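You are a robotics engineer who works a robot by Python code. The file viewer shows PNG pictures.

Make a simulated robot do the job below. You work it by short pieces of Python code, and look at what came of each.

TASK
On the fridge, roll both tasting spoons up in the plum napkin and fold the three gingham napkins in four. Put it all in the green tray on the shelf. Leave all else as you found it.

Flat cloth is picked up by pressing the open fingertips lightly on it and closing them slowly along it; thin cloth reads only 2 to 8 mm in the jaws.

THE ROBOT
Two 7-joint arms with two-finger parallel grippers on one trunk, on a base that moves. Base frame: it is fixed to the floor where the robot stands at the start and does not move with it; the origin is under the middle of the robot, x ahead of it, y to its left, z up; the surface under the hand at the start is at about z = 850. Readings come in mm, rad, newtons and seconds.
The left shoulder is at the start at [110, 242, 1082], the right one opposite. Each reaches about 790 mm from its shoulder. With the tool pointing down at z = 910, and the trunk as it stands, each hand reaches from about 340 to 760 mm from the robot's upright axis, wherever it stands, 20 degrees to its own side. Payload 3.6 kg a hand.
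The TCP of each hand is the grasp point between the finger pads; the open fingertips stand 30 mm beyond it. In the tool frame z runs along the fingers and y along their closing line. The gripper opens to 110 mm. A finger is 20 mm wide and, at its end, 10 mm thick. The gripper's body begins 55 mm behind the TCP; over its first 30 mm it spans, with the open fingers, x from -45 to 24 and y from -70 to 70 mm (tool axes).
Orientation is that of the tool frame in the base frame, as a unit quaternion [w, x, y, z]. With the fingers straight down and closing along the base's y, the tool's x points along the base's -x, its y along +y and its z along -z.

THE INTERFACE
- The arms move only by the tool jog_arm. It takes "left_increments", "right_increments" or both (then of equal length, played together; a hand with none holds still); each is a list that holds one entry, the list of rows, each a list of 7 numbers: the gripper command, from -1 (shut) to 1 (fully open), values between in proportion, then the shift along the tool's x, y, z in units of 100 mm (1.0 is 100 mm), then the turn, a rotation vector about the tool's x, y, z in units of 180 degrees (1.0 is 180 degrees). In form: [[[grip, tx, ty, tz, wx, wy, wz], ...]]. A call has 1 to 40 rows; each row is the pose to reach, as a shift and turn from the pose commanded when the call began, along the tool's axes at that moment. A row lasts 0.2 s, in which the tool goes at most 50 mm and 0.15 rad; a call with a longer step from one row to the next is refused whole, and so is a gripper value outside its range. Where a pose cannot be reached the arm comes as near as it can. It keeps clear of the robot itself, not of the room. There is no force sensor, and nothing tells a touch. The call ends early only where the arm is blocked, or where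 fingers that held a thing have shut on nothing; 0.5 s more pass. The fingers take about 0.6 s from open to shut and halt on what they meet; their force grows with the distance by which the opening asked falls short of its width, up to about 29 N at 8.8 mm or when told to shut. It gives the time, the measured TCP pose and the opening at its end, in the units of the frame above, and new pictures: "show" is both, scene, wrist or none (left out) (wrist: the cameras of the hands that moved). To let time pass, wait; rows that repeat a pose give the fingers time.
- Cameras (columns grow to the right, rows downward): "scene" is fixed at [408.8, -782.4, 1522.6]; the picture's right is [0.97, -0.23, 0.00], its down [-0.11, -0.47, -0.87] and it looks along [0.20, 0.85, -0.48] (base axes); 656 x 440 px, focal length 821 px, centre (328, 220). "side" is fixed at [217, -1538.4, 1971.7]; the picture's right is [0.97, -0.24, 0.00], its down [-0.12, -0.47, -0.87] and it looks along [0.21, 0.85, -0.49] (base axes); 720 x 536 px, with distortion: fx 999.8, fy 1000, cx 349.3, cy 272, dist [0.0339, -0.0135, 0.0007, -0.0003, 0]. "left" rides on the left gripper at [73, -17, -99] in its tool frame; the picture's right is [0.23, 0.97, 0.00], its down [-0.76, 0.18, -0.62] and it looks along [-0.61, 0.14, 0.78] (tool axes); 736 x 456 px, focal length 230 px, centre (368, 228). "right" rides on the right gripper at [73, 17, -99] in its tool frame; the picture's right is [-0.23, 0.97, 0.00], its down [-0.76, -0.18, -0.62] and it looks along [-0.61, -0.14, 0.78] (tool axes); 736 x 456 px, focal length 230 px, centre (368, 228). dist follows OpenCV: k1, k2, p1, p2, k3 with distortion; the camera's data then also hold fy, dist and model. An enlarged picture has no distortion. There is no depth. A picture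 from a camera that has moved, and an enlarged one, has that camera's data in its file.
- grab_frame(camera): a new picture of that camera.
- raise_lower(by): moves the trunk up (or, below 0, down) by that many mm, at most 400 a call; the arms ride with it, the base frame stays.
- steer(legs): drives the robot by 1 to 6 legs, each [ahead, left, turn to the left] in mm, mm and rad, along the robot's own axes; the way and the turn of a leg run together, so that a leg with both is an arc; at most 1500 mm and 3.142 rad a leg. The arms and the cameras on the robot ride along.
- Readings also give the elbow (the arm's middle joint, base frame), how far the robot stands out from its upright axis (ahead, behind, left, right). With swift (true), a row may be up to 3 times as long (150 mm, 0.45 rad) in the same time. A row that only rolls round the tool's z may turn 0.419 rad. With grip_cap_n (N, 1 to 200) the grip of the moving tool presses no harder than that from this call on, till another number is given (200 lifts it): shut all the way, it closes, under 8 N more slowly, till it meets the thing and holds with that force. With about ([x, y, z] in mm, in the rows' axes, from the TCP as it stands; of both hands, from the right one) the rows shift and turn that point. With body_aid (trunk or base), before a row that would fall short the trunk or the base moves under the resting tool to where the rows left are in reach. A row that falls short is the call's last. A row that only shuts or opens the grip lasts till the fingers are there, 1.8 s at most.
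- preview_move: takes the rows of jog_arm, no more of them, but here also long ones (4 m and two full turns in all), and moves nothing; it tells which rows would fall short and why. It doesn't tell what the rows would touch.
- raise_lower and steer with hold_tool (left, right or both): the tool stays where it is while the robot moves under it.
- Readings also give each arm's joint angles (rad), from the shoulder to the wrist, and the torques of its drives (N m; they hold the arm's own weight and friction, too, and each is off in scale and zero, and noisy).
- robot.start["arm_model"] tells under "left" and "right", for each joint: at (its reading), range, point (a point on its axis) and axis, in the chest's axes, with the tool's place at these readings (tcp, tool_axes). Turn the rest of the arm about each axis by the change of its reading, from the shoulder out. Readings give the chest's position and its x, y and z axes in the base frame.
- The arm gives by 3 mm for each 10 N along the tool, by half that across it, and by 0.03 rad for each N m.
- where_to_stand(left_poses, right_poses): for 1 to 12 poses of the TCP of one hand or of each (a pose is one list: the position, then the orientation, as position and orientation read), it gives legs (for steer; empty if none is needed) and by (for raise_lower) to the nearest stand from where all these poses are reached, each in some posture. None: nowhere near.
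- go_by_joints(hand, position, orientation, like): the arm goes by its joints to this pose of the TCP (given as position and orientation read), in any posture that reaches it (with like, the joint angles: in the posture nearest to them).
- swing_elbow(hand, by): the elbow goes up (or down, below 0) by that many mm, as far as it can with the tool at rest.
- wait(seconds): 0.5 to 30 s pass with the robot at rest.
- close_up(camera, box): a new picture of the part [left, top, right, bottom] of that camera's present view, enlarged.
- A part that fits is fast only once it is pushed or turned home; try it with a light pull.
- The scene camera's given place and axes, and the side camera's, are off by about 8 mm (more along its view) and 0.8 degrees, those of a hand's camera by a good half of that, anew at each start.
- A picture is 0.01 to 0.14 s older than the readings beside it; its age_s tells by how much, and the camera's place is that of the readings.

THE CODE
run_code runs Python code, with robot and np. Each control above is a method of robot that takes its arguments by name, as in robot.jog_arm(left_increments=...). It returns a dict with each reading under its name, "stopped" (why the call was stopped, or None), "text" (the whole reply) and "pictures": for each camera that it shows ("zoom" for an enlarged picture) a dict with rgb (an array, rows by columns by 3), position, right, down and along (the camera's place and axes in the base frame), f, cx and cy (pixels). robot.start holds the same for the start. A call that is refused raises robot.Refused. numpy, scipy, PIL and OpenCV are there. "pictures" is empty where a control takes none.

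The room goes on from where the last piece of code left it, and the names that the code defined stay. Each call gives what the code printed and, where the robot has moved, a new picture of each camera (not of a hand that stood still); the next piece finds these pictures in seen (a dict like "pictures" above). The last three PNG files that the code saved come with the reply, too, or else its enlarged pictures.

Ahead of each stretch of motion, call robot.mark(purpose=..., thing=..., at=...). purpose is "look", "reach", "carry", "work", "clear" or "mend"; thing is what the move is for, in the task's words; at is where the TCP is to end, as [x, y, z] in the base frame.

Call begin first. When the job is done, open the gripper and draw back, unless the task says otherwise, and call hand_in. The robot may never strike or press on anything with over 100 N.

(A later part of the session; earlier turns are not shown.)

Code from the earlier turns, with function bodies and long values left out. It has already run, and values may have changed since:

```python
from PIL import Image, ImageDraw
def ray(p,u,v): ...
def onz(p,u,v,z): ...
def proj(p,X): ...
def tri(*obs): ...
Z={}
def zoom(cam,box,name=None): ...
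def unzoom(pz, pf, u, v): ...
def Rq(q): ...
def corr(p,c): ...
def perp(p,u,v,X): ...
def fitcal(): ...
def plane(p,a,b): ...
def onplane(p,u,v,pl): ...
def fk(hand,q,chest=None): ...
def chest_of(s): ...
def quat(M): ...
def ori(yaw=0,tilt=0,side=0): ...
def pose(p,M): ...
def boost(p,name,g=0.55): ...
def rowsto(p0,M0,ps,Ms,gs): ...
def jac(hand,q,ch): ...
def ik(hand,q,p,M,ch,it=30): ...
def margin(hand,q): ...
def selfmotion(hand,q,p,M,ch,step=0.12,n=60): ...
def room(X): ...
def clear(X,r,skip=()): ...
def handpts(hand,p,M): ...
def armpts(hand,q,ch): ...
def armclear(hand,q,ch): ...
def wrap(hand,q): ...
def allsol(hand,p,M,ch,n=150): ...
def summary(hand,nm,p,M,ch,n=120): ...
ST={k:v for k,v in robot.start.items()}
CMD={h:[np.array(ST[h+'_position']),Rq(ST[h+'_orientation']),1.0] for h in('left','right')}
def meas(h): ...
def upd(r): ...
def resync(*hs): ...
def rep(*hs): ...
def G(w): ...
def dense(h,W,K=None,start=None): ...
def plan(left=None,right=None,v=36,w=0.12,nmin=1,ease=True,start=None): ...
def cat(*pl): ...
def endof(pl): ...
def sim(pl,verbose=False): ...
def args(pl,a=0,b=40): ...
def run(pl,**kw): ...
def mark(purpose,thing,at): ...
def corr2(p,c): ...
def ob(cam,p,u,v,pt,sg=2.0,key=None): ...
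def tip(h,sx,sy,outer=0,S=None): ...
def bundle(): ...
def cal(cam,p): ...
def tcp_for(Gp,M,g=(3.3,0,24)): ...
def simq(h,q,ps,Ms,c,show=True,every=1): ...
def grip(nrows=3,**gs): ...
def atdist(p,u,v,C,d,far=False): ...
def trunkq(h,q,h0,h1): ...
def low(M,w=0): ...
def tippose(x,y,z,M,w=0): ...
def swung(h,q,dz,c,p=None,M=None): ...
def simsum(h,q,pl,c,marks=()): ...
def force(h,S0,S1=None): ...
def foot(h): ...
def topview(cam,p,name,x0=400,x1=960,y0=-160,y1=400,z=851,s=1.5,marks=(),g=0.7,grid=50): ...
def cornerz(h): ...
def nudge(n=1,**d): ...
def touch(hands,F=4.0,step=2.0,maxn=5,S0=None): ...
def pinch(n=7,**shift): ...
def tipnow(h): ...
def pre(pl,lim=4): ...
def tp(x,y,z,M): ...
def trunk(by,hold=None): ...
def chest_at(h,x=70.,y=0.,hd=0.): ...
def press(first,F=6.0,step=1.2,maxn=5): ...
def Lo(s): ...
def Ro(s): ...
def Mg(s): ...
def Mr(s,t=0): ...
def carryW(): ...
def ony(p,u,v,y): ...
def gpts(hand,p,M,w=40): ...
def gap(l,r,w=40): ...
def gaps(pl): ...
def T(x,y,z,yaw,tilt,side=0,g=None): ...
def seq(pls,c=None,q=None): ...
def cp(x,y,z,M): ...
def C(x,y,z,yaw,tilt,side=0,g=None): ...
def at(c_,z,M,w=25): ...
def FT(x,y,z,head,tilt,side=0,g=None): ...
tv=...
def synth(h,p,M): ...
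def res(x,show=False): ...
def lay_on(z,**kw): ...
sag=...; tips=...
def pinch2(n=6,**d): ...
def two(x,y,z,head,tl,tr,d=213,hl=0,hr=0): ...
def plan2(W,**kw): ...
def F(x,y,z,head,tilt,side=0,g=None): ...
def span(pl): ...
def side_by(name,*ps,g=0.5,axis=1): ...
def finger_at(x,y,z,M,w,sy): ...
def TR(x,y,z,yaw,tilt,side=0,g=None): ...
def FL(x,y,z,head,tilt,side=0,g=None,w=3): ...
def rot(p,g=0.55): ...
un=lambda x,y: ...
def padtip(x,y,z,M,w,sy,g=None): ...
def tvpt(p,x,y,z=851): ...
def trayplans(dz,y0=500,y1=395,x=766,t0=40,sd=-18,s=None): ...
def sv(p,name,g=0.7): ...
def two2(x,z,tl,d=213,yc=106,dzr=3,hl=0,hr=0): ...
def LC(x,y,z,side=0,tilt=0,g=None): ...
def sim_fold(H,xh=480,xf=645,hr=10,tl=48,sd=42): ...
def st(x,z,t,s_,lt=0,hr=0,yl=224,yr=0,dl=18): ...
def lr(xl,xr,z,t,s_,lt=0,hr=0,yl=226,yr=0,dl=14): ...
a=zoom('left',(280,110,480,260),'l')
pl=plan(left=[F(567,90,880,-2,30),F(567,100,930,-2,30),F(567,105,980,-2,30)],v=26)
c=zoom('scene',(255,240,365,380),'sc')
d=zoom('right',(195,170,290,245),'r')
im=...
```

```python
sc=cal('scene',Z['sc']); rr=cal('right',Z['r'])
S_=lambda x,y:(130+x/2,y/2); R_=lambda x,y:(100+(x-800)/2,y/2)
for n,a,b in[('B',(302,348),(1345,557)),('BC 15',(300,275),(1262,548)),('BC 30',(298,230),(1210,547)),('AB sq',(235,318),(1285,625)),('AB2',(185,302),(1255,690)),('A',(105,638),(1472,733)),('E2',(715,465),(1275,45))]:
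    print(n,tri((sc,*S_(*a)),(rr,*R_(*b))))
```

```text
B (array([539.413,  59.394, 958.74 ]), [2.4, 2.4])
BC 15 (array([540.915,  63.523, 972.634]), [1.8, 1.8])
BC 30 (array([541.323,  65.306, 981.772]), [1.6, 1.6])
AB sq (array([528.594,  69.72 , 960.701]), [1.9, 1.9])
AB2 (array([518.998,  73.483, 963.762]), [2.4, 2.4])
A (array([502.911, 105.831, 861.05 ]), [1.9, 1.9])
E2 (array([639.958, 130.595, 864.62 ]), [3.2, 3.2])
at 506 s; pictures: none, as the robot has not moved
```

```python
pl=plan(left=[F(555,115,1050,-10,30),F(535,125,1130,-25,28),F(520,130,1195,-38,27)],v=26)
if pre(pl):
    mark('mend','blue gingham napkin',pl['left'][0][-1]); run(pl)
    r=robot.wait(seconds=1); upd(r)
    c=zoom('scene',(170,70,400,380),'sc'); d=zoom('right',(0,120,290,320),'r')
    side_by('b.png',c,d)
```

```text
sim left 11 margin (0.41, 4, 7) {} end q [ 2.18  0.8  -1.83  2.07  2.06 -1.32 -2.16] elb [ 321.  446. 1400.]
left p [ 515.1  132.6 1227.8] err [-1.2 -0.3  1.5] rot 0.002 w 1.7 q [ 2.17  0.8  -1.82  2.08  2.06 -1.33 -2.15] elb [ 321.  447. 1399.] ('wallL', 76)
t 509.0 chest [93.6, 0.1, 1287.2] base [70.2, -1.0, 0.0]
at 512 s; pictures: scene, left, side, b.png
```

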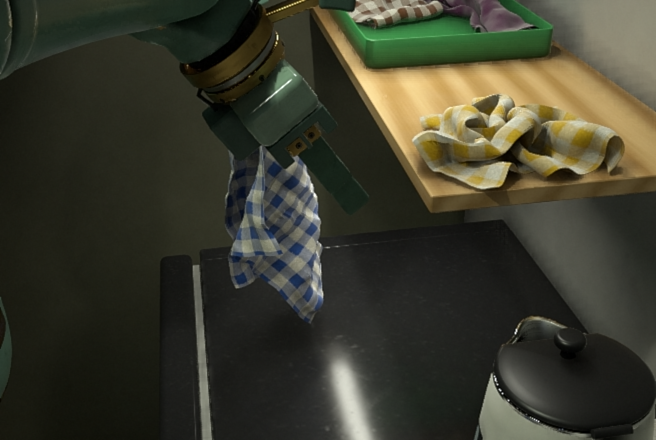

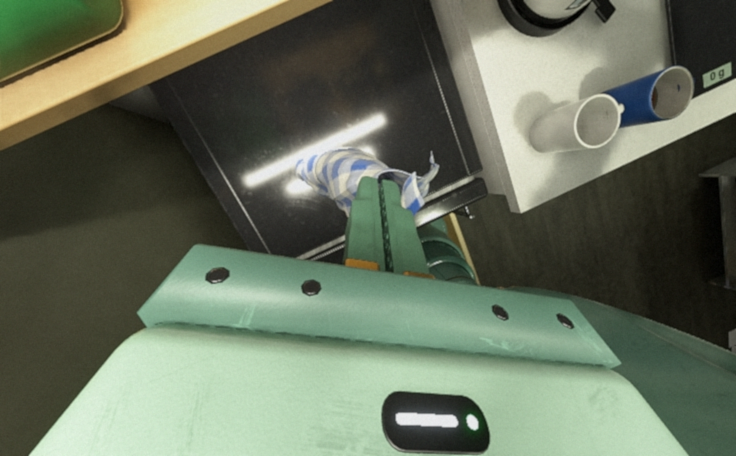

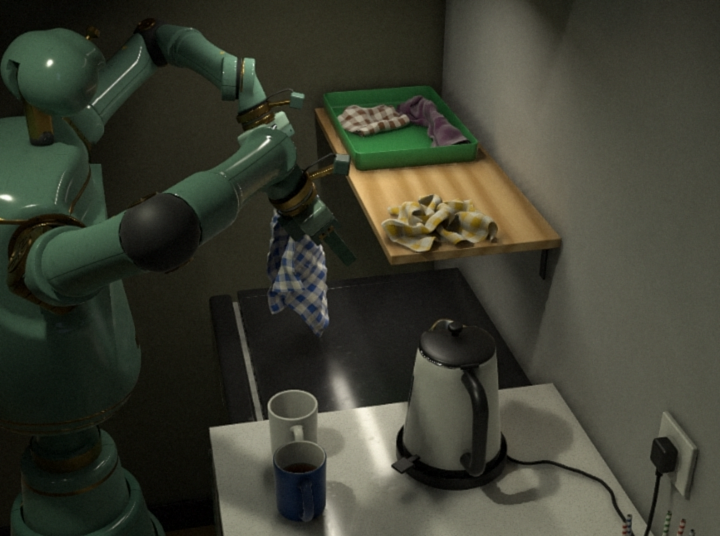

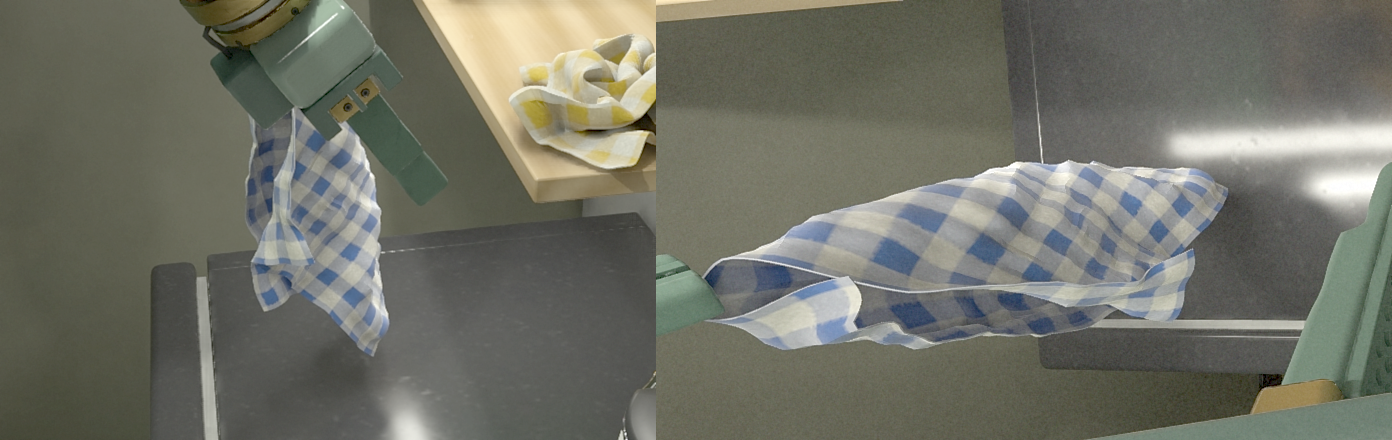

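```python
c=zoom('scene',(215,195,305,300),'sc'); d=zoom('right',(195,205,280,280),'r'); e=zoom('left',(400,135,465,215),'l')
side_by('b.png',c,d); sv(e,'a.png')
```

```text
at 513 s; pictures: b.png, a.png
```

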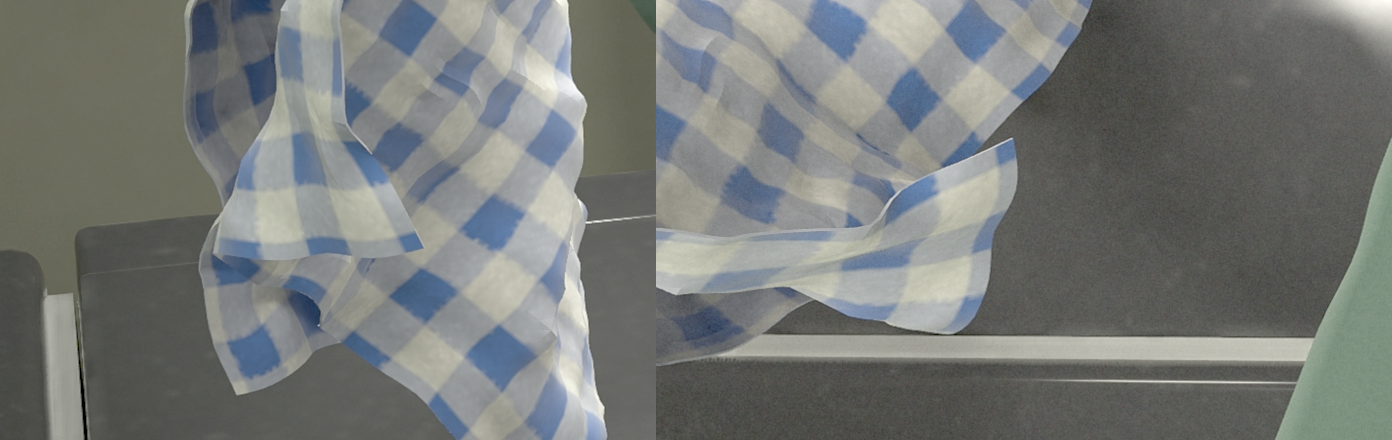

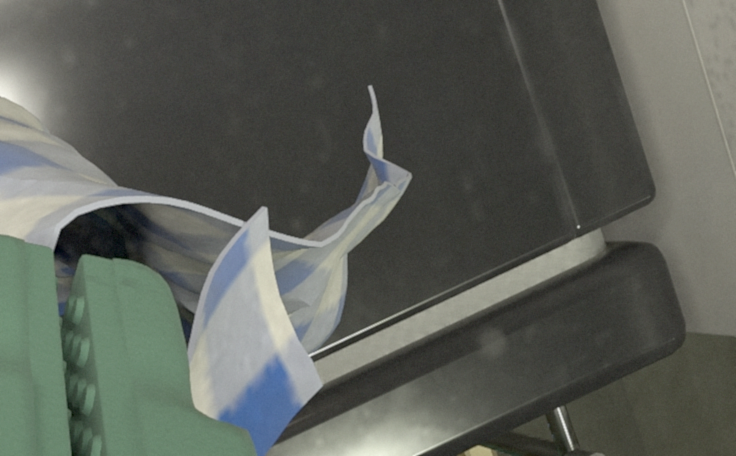

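```python
sc=cal('scene',Z['sc']); rr=cal('right',Z['r']); ll=cal('left',Z['l'])
print('C',tri((sc,423,248),(rr,357,138),(ll,371,87)))
for n,a,b in[('CD 30',(305,257),(337,225)),('CD 60',(216,253),(305,330)),('CB 25',(372,155),(255,187)),('CB 40',(345,120),(215,224)),('A',(236,394),None)]:
    if b: print(n,tri((sc,*a),(rr,*b)))
print('B',tri((cal('right',robot.grab_frame(camera='right')['pictures']['right']),77,235),(ll,265,208)))
```

```text
C (array([ 522.158,   16.677, 1043.16 ]), [1.4, 3.3, 2.3])
CD 30 (array([ 494.279,   28.672, 1037.891]), [2.0, 2.0])
CD 60 (array([ 468.857,   40.033, 1037.308]), [0.8, 0.8])
CB 25 (array([ 510.68 ,   19.911, 1073.098]), [0.4, 0.4])
CB 40 (array([ 503.893,   21.545, 1083.918]), [0.9, 0.9])
B (array([ 525.882,   90.39 , 1178.107]), [1.1, 1.1])
at 513 s; pictures: none, as the robot has not moved
```

```python
pl=plan(right=[FT(535,-150,1170,45,38,0,g=G(40)),FT(524,-75,1115,85,50,0,g=G(52)),FT(519,-18,1080,103,56,0,g=G(58))],v=40,w=0.14)
print(min(gap(CMD['left'],(p,M)) for p,M in zip(*pl['right'][:2])))
p2=plan(right=[FT(508,33,1048,103,56,0,g=G(58))],start=endof(pl)); seq([pl,p2])
if pre(pl):
    mark('reach','blue gingham napkin',pl['right'][0][-1]); run(pl)
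    d=zoom('right',(260,70,460,260),'r'); e=zoom('left',(400,135,485,215),'l')
    side_by('b.png',d,e)
```

```text
155.1
part 0 gap 
   right 14 bad 0 margin (np.float64(0.32), 4, 2) {'shelf': (27, 13)} end q [ 1.57  0.66 -1.73  1.62 -0.95  0.99 -1.56] elb [ 376. -411. 1263.]
part 1 gap 
   right 4 bad 0 margin (np.float64(0.81), 3, 3) {'shelf': (30, 0)} end q [ 1.52  0.54 -1.76  1.59 -0.96  0.85 -1.48] elb [ 393. -377. 1245.]
sim right 14 margin (0.32, 4, 2) {'shelf': (27, 13)} end q [ 1.57  0.66 -1.73  1.62 -0.95  0.99 -1.56] elb [ 376. -411. 1263.]
right p [ 524.2  -42.2 1096.5] err [-0.4  0.  -0.3] rot 0.008 w 56.8 q [ 1.55  0.67 -1.7   1.62 -0.97  1.   -1.55] elb [ 374. -412. 1258.] ('shelf', 28)
t 516.8 chest [93.6, 0.1, 1286.9] base [70.2, -1.0, 0.0]
at 517 s; pictures: scene, right, side, b.png
```

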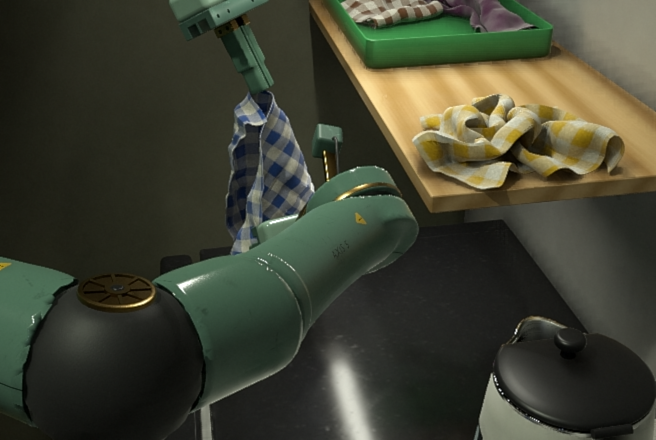

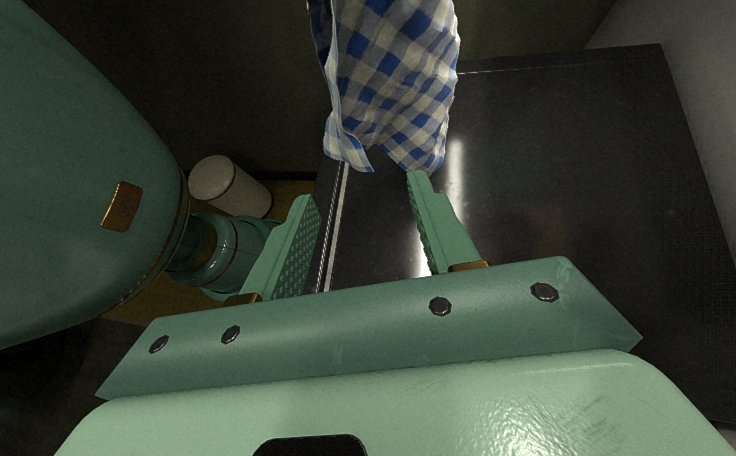

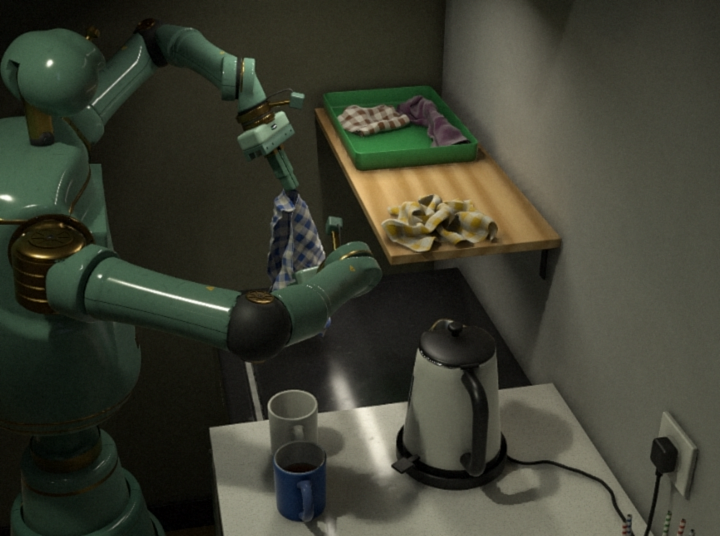

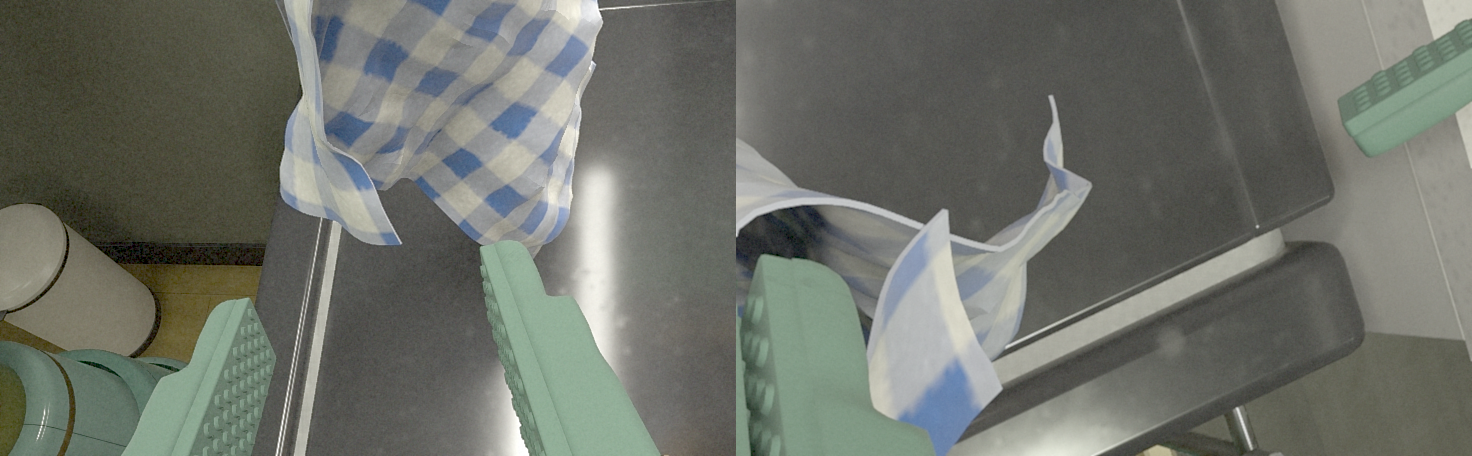

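```python
rr=cal('right',Z['r']); ll=cal('left',Z['l'])
Cc,e=tri((rr,402,244),(ll,316,96)); print(Cc,e)
t=Cc+[-16,16,4]
pl=plan(right=[FT(*t,103,56,0,g=G(56))],v=20)
if pre(pl):
    run(pl); d=zoom('right',(290,130,450,270),'r')
    pl=plan(right=[FT(*t,103,56,0,g=-1)],nmin=3,ease=False); run(pl)
    e=zoom('right',(290,130,450,270),'r2'); side_by('b.png',d,e)
    sv(zoom('left',(400,135,485,215),'l'),'a.png')
```

```text
[ 520.959   19.393 1047.937] [1.6, 1.6]
sim right 5 margin (0.83, 3, 4) {'shelf': (30, 0)} end q [ 1.51  0.54 -1.73  1.61 -1.    0.86 -1.44] elb [ 392. -378. 1243.]
right p [ 509.6   10.8 1068.2] err [-1.  -0.4 -0.5] rot 0.006 w 56.8 q [ 1.52  0.55 -1.74  1.62 -0.98  0.84 -1.45] elb [ 392. -379. 1245.] ('shelf', 41)
t 518.1 chest [93.8, 0.1, 1287.0] base [70.3, -1.0, 0.0]
right p [ 510.    10.9 1068.5] err [-0.6 -0.3 -0.2] rot 0.006 w 1.7 q [ 1.52  0.54 -1.74  1.62 -0.98  0.85 -1.45] elb [ 392. -378. 1245.] ('shelf', 40)
t 524.1 chest [93.8, 0.1, 1287.0] base [70.3, -1.0, 0.0]
at 524 s; pictures: scene, right, side, b.png, a.png
```

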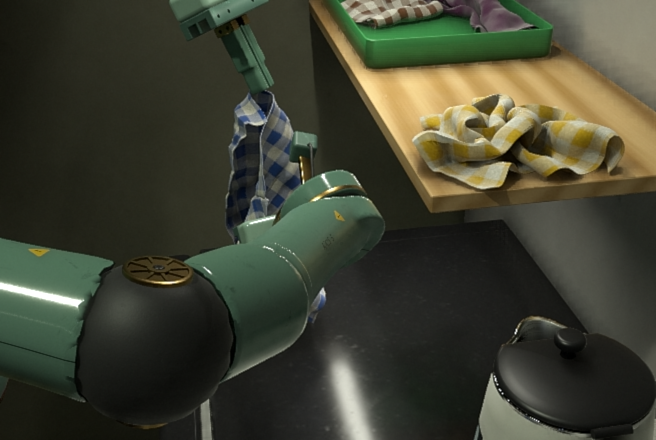

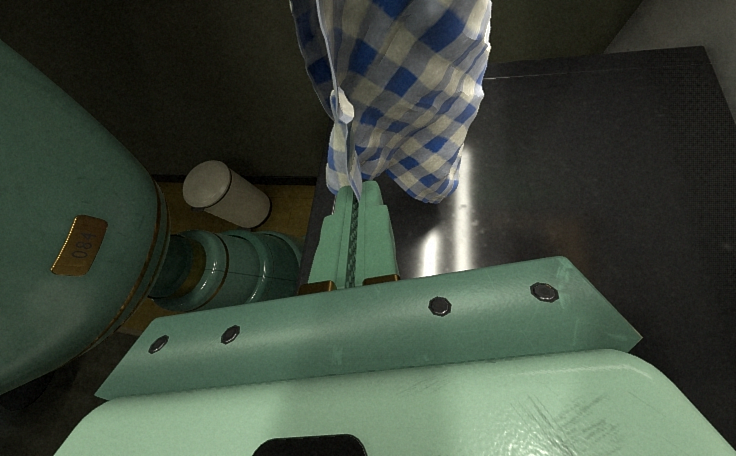

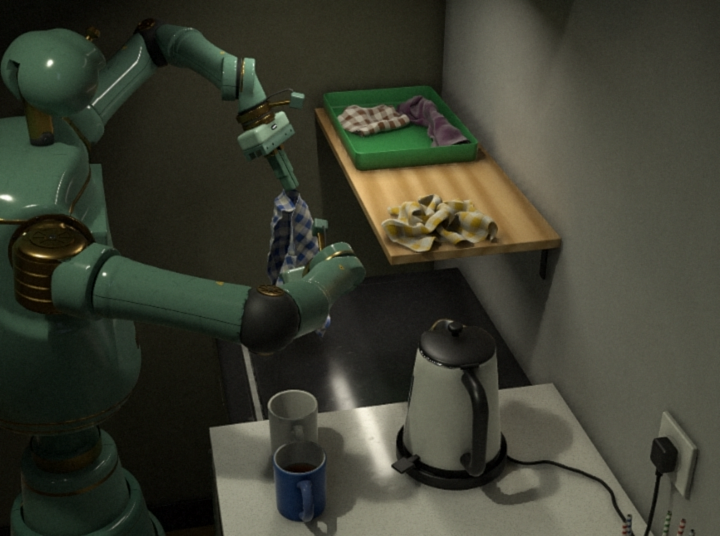

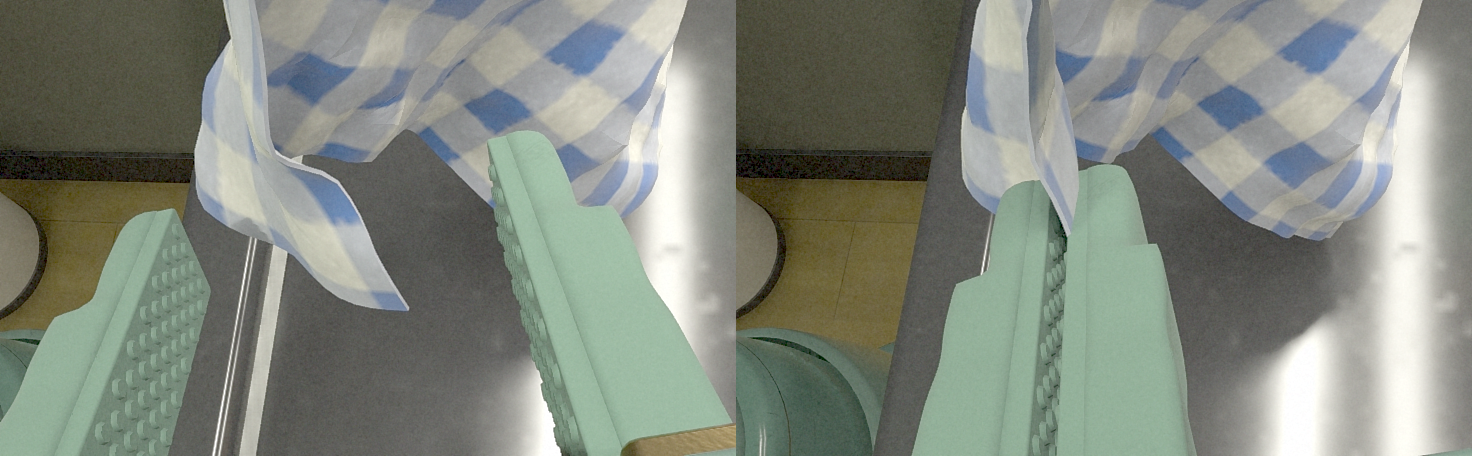

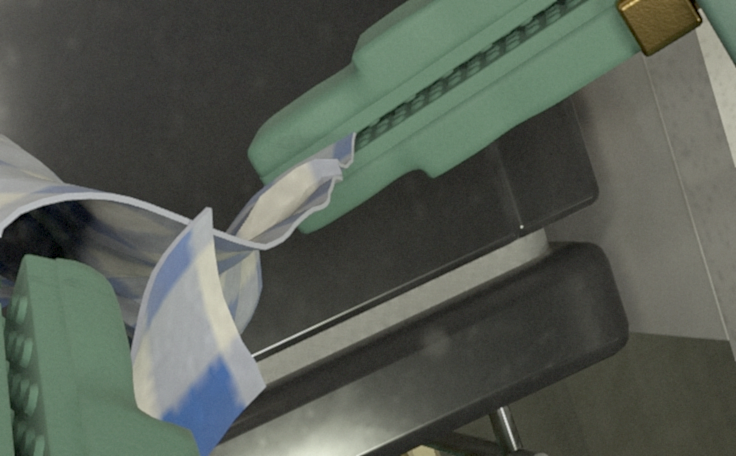

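```python
pl=plan(left=[F(510,150,1178,-25,24,8),F(497,145,1150,-8,18,17),F(486,92,1140,10,10,28)],right=[FT(502,15,1120,99,42),FT(499,0,1192,94,24),FT(498,-8,1258,90,8)],v=24)
def tipd(pl): return [round(np.linalg.norm((a+A@[0,0,30])-(b+B@[10,0,10]))) for a,A,b,B in zip(*pl['left'][:2],*pl['right'][:2])]
print(gaps(pl),tipd(pl))
p2=plan(left=[F(486,96,1140,10,10,28,g=G(26))],right=[FT(498,-8,1258,90,8)],nmin=2,ease=False,start=endof(pl))
p3=plan(left=[FT(480,135,1150,35,-10,22,g=G(36)),FT(470,150,1140,60,-25,12,g=G(44))],right=[FT(498,-8,1258,90,8)]*2,start=endof(p2),w=0.14)
pl=cat(cat(pl,p2),p3); print(gaps(pl))
if gaps(pl)>8 and pre(pl):
    mark('mend','blue gingham napkin',pl['right'][0][-1]); run(pl)
    r=robot.wait(seconds=1); upd(r)
    c=zoom('scene',(150,60,380,400),'sc'); d=zoom('left',(330,0,700,280),'l')
    side_by('b.png',c,d)
```

```text
67.8 [159, 152, 147, 142, 141, 146, 155, 161, 163, 165, 167]
67.8
sim left 23 margin (0.37, 5, 22) {} end q [ 2.21  0.92 -2.11  2.03  2.5  -1.16 -0.87] elb [ 298.  474. 1386.]
sim right 23 margin (0.55, 1, 22) {'shelf': (43, 0)} end q [ 2.42  0.21 -2.01  1.52 -1.19  1.56 -0.97] elb [ 343. -282. 1495.]
left p [ 470.   163.5 1167.3] err [-0.8 -0.4  0.7] rot 0.004 w 44.9 q [ 2.23  0.92 -2.13  2.04  2.5  -1.15 -0.87] elb [ 296.  474. 1389.] ('wallL', 50)
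right p [ 497.9  -12.4 1287.6] err [-0.1 -0.2 -0.1] rot 0.004 w 1.7 q [ 2.42  0.22 -2.    1.53 -1.2   1.57 -0.96] elb [ 344. -284. 1494.] ('shelf', 169)
t 529.6 chest [94.0, 0.1, 1286.6] base [70.3, -1.0, 0.0]
at 532 s; pictures: scene, right, left, side, b.png
```

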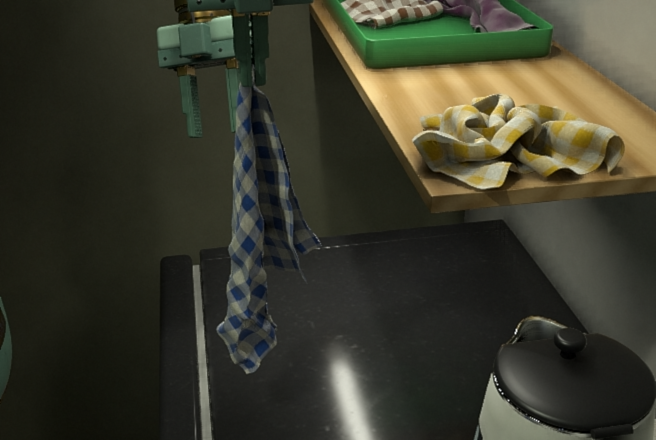

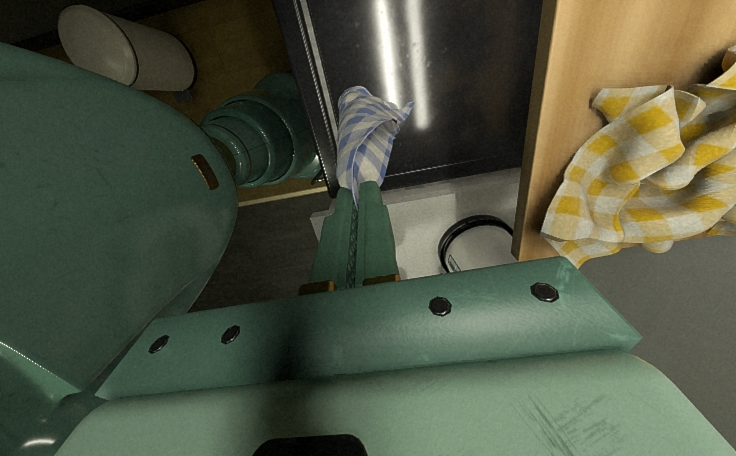

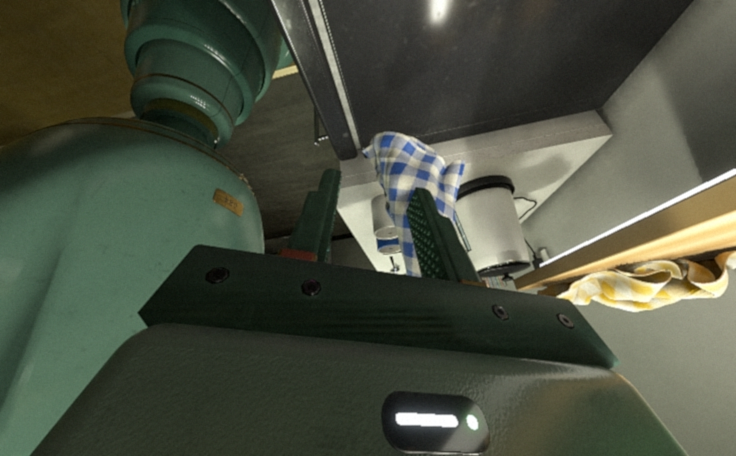

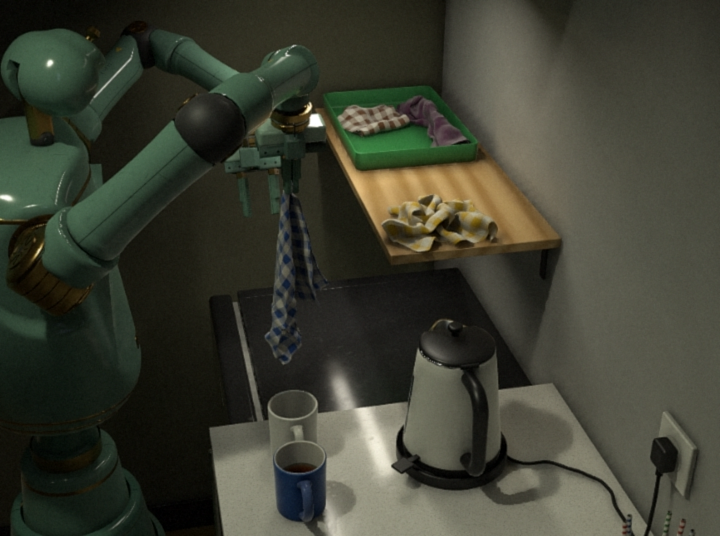

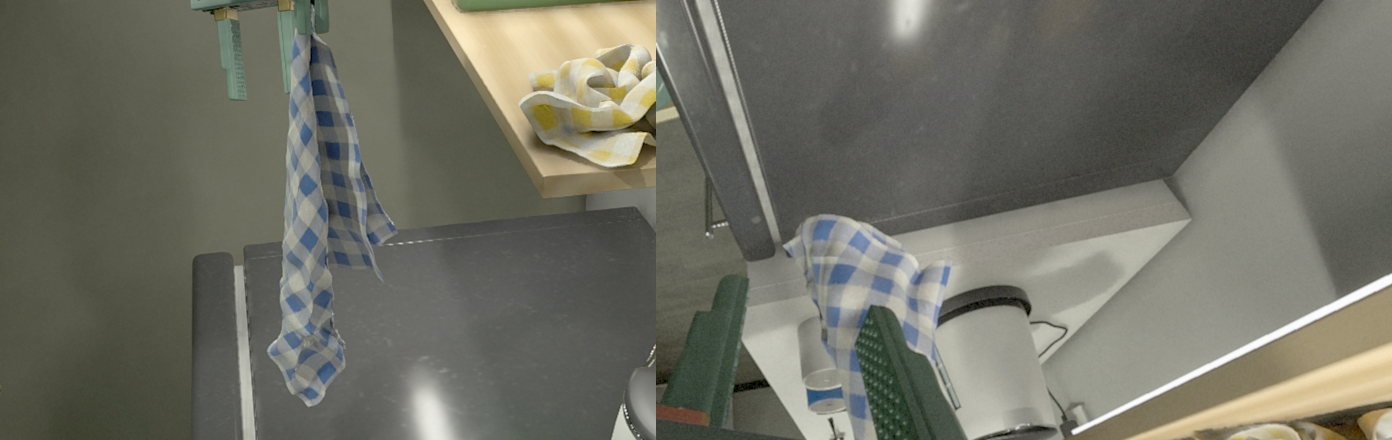

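```python
c=zoom('scene',(255,195,345,295),'sc'); d=zoom('right',(335,75,430,200),'r'); e=zoom('left',(420,140,490,220),'l')
side_by('b.png',c,d); sv(e,'a.png')
```

```text
at 532 s; pictures: b.png, a.png
```

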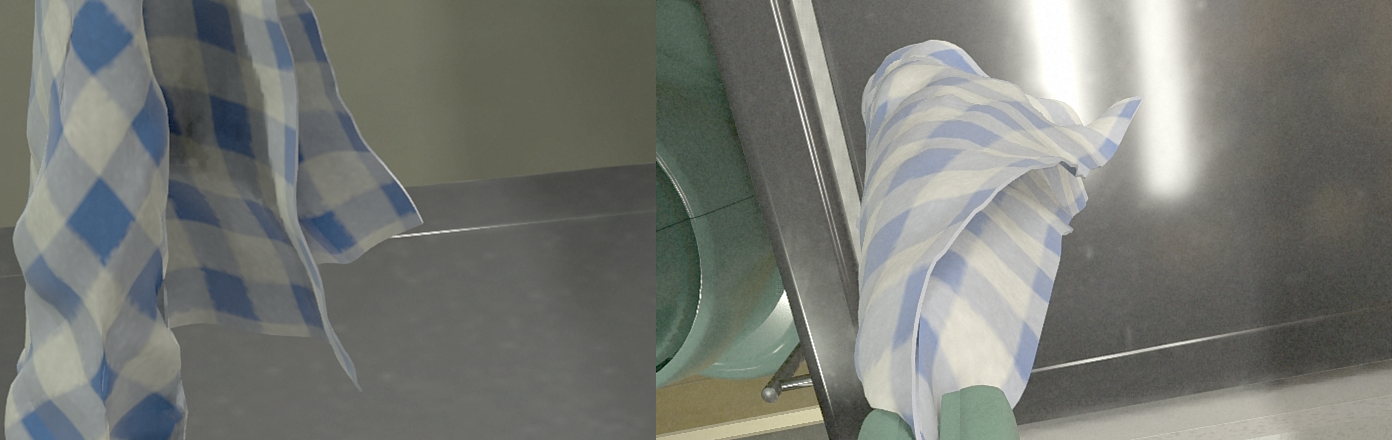

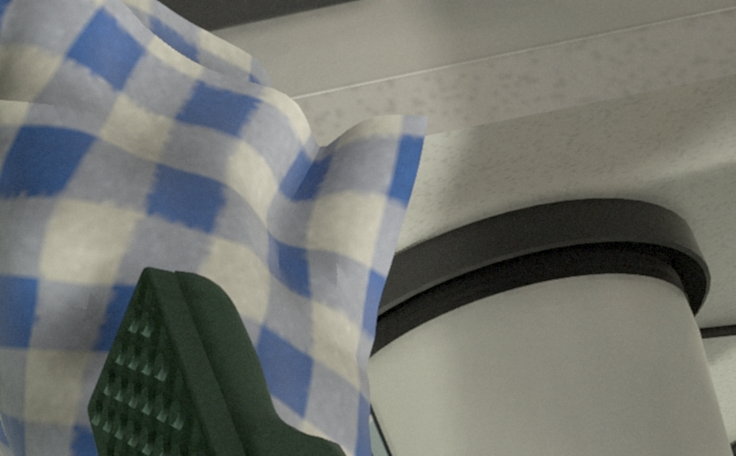

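```python
sc=cal('scene',Z['sc']); rr=cal('right',Z['r']); ll=cal('left',Z['l'])
print('B',tri((sc,423,222),(rr,485,97),(ll,427,117)))
print('CB 19',tri((sc,392,176),(rr,465,143),(ll,410,196)))
print('CB 35',tri((sc,360,135),(rr,445,168),(ll,389,275)))
print('BA 20',tri((sc,355,258),(ll,335,140)),tri((rr,430,125),(ll,335,140)))
print('BA 45',tri((rr,380,95),(ll,265,88)))
print('D',tri((sc,361,390),(rr,417,230)))
```

```text
B (array([ 569.126,   24.846, 1042.962]), [1.3, 1.7, 1.5])
CB 19 (array([ 560.231,   16.654, 1059.901]), [3.6, 5.6, 5.3])
CB 35 (array([ 551.589,   12.129, 1075.55 ]), [3.6, 6.1, 5.9])
BA 20 (array([ 550.903,   20.673, 1038.908]), [0.5, 0.5]) (array([ 549.949,   18.902, 1037.922]), [1.8, 1.8])
BA 45 (array([ 534.756,   32.53 , 1030.673]), [2.6, 2.6])
D (array([ 540.879,  -19.393, 1024.642]), [2.8, 2.8])
at 532 s; pictures: none, as the robot has not moved
```

```python
pl=plan(right=[FT(502,-14,1262,128,5),FT(506,-20,1266,165,2)],left=[FT(478,135,1120,76,-36,6,g=G(46)),FT(488,112,1090,90,-47,0,g=G(48))],v=24,w=0.11)
print(gaps(pl))
if pre(pl):
    mark('reach','blue gingham napkin',pl['left'][0][-1]); run(pl)
    r=robot.wait(seconds=0.5); upd(r)
    c=zoom('left',(290,100,470,270),'l'); d=zoom('right',(340,120,520,280),'r')
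    side_by('b.png',c,d); sv(zoom('scene',(190,170,330,330),'sc'),'a.png')
```

```text
123.5
sim left 14 margin (0.29, 5, 13) {'wallL': (42, 12)} end q [ 1.95  0.95 -2.11  1.98  2.57 -0.76 -0.87] elb [ 310.  481. 1332.]
sim right 14 margin (0.55, 2, 11) {} end q [ 2.38  0.15 -1.97  1.39 -1.35  1.82 -2.4 ] elb [ 352. -263. 1487.]
left p [ 487.5  133.8 1111.5] err [-0.5 -0.1  1. ] rot 0.007 w 47.9 q [ 1.91  0.97 -2.05  1.98  2.52 -0.79 -0.82] elb [ 308.  484. 1325.] ('wallL', 39)
right p [ 507.6  -20.3 1296.1] err [ 0.6 -0.   0.1] rot 0.002 w 1.7 q [ 2.38  0.15 -1.98  1.39 -1.35  1.82 -2.4 ] elb [ 352. -263. 1488.] ('shelf', 181)
t 535.1 chest [94.0, 0.3, 1287.0] base [70.3, -1.0, 0.0]
at 536 s; pictures: scene, right, left, side, b.png, a.png
```

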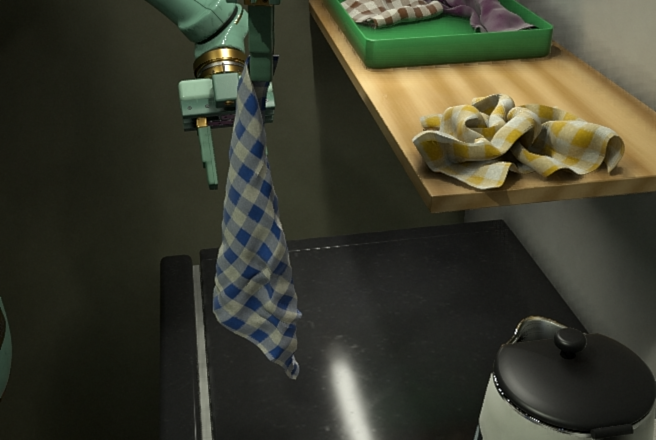

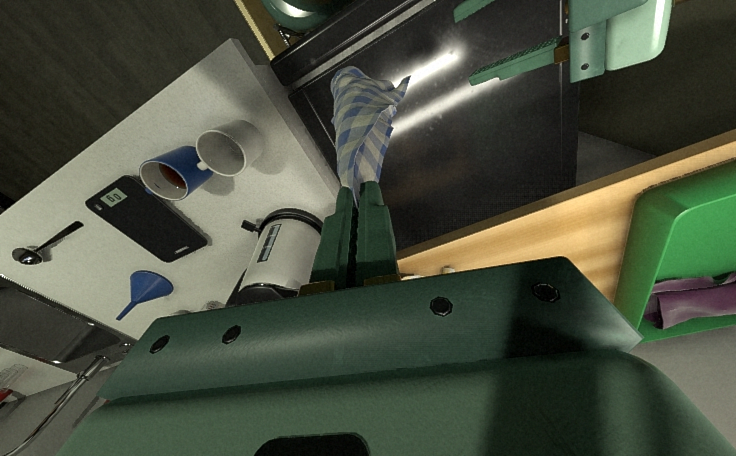

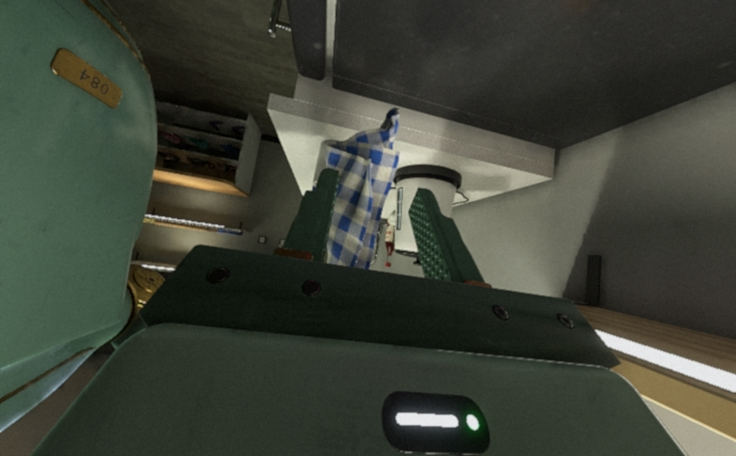

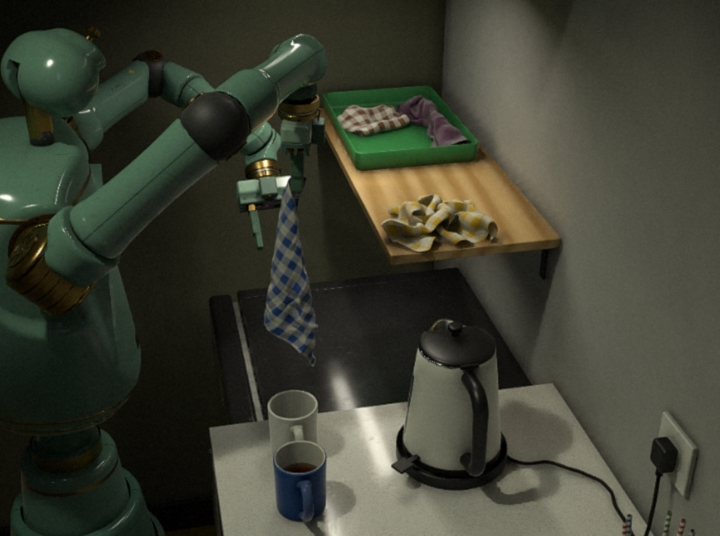

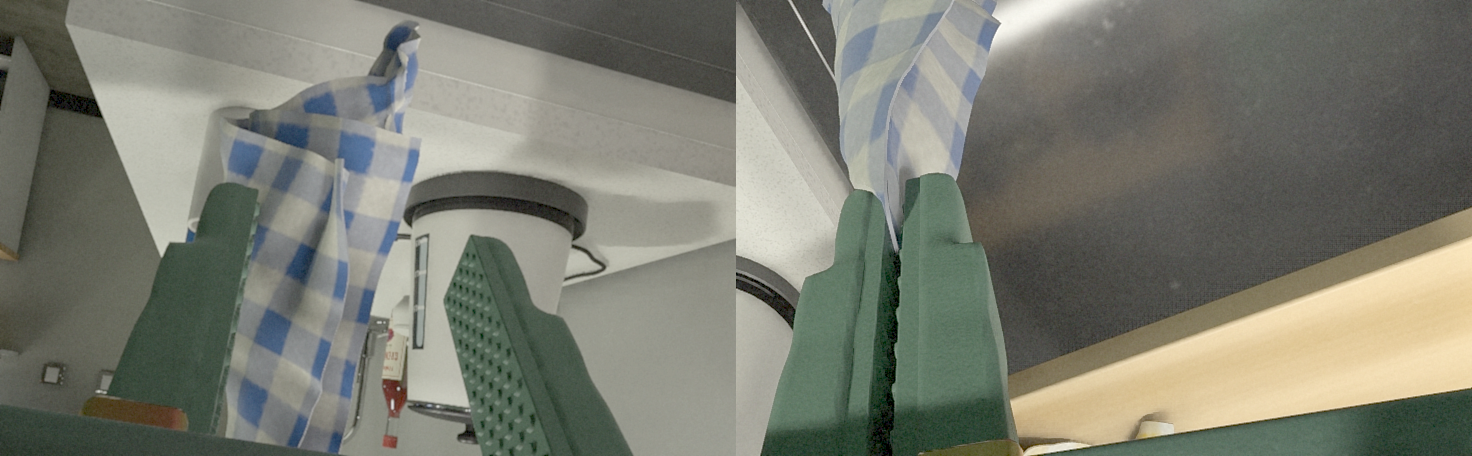

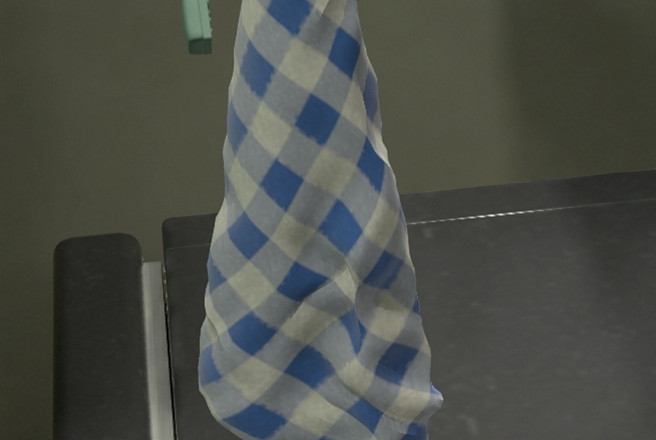

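```python
d=zoom('right',(370,55,430,125),'r'); c=zoom('left',(345,140,410,215),'l2'); side_by('a.png',d,c)
P={c:cal(c,robot.grab_frame(camera=c)['pictures'][c]) for c in('right',)}
ll=cal('left',Z['l'])
Bc,e=tri((ll,340,158),(P['right'],410.5,76)); print(Bc,e)
```

```text
[ 487.481   55.665 1048.409] [1.3, 1.3]
at 536 s; pictures: a.png
```

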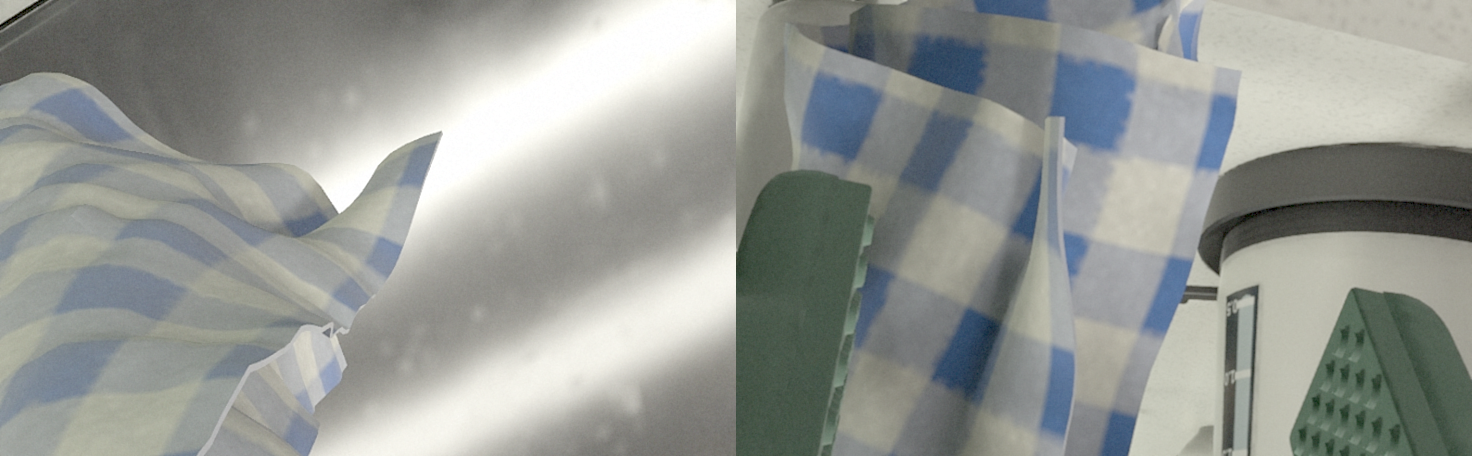

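```python
pl=plan(left=[FT(491,70,1068,90,-52,0,g=G(32)),FT(492,37,1050,90,-54,0,g=G(30))],v=22)
if pre(pl):
    run(pl); c=zoom('left',(300,130,460,270),'l2')
    pl=plan(left=[FT(490,37,1050,90,-54,0,g=-1)],nmin=2,ease=False); run(pl)
    d=zoom('right',(350,30,480,140),'r'); side_by('a.png',c,d)
```

```text
sim left 6 margin (0.34, 5, 1) {'wallL': (43, 0)} end q [ 1.69  0.79 -1.98  1.91  2.49 -0.54 -0.95] elb [ 352.  445. 1285.]
left p [ 490.9   60.4 1068.8] err [-1.1 -0.9  1.2] rot 0.007 w 32.0 q [ 1.7   0.79 -1.99  1.92  2.48 -0.53 -0.95] elb [ 352.  445. 1287.] ('wallL', 77)
t 537.4 chest [93.4, 0.1, 1287.5] base [70.2, -1.0, 0.0]
left p [ 489.2   60.7 1068.3] err [-0.8 -0.6  0.7] rot 0.005 w 1.7 q [ 1.7   0.79 -1.99  1.92  2.47 -0.53 -0.95] elb [ 351.  445. 1287.] ('wallL', 77)
t 538.4 chest [93.5, 0.2, 1287.5] base [70.3, -1.0, 0.0]
at 539 s; pictures: scene, left, side, a.png
```

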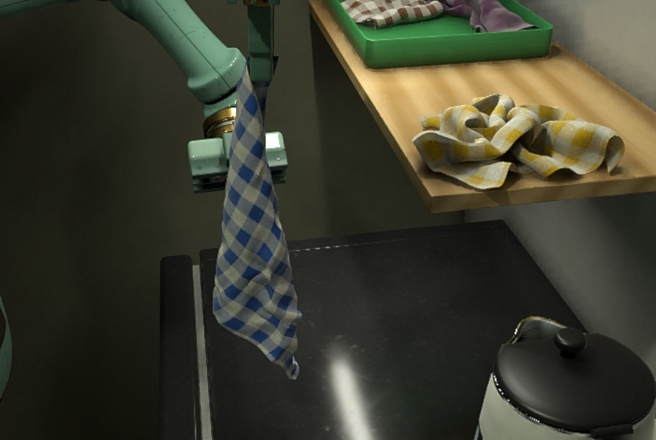

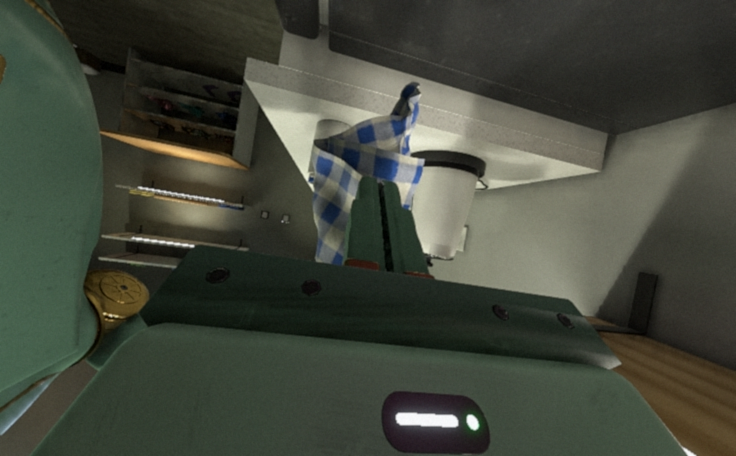

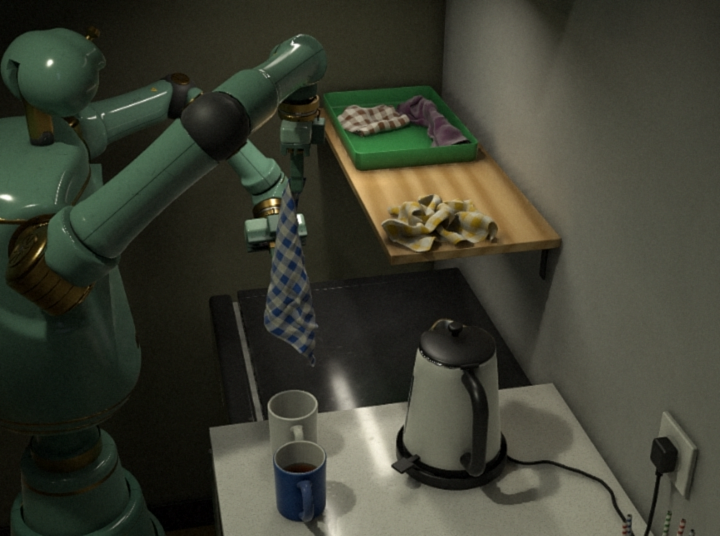

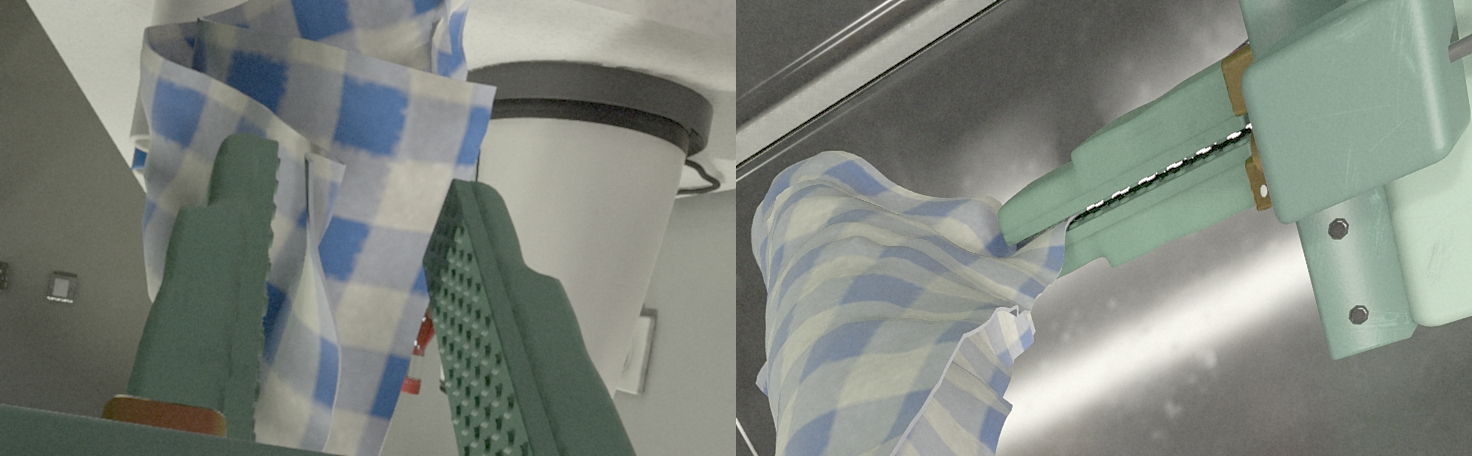

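```python
rep()
P={c:robot.grab_frame(camera=c)['pictures'][c] for c in('scene','side','left','right')}
side_by('a.png',P['scene'],P['side'],g=0.7); side_by('b.png',P['left'],P['right'],g=0.6)
print(CMD)
```

```text
left p [ 489.2   60.7 1068.3] err [-0.8 -0.6  0.7] rot 0.005 w 1.7 q [ 1.7   0.79 -1.99  1.92  2.47 -0.53 -0.95] elb [ 351.  445. 1287.] ('wallL', 77)
right p [ 506.7  -20.2 1295.9] err [-0.3  0.1 -0.1] rot 0.002 w 1.7 q [ 2.38  0.15 -1.97  1.39 -1.35  1.82 -2.4 ] elb [ 352. -263. 1488.] ('shelf', 183)
t 538.4 chest [93.5, 0.2, 1287.5] base [70.3, -1.0, 0.0]
{'left': [array([ 490.   ,   61.271, 1067.634]), array([[-0.   ,  1.   ,  0.   ],
       [ 0.588,  0.   , -0.809],
       [-0.809,  0.   , -0.588]]), -1.0], 'right': [array([ 507.011,  -20.271, 1295.982]), array([[-0.965,  0.259, -0.034],
       [ 0.259,  0.966,  0.009],
       [ 0.035,  0.   , -0.999]]), -1.0]}
at 539 s; pictures: a.png, b.png
```

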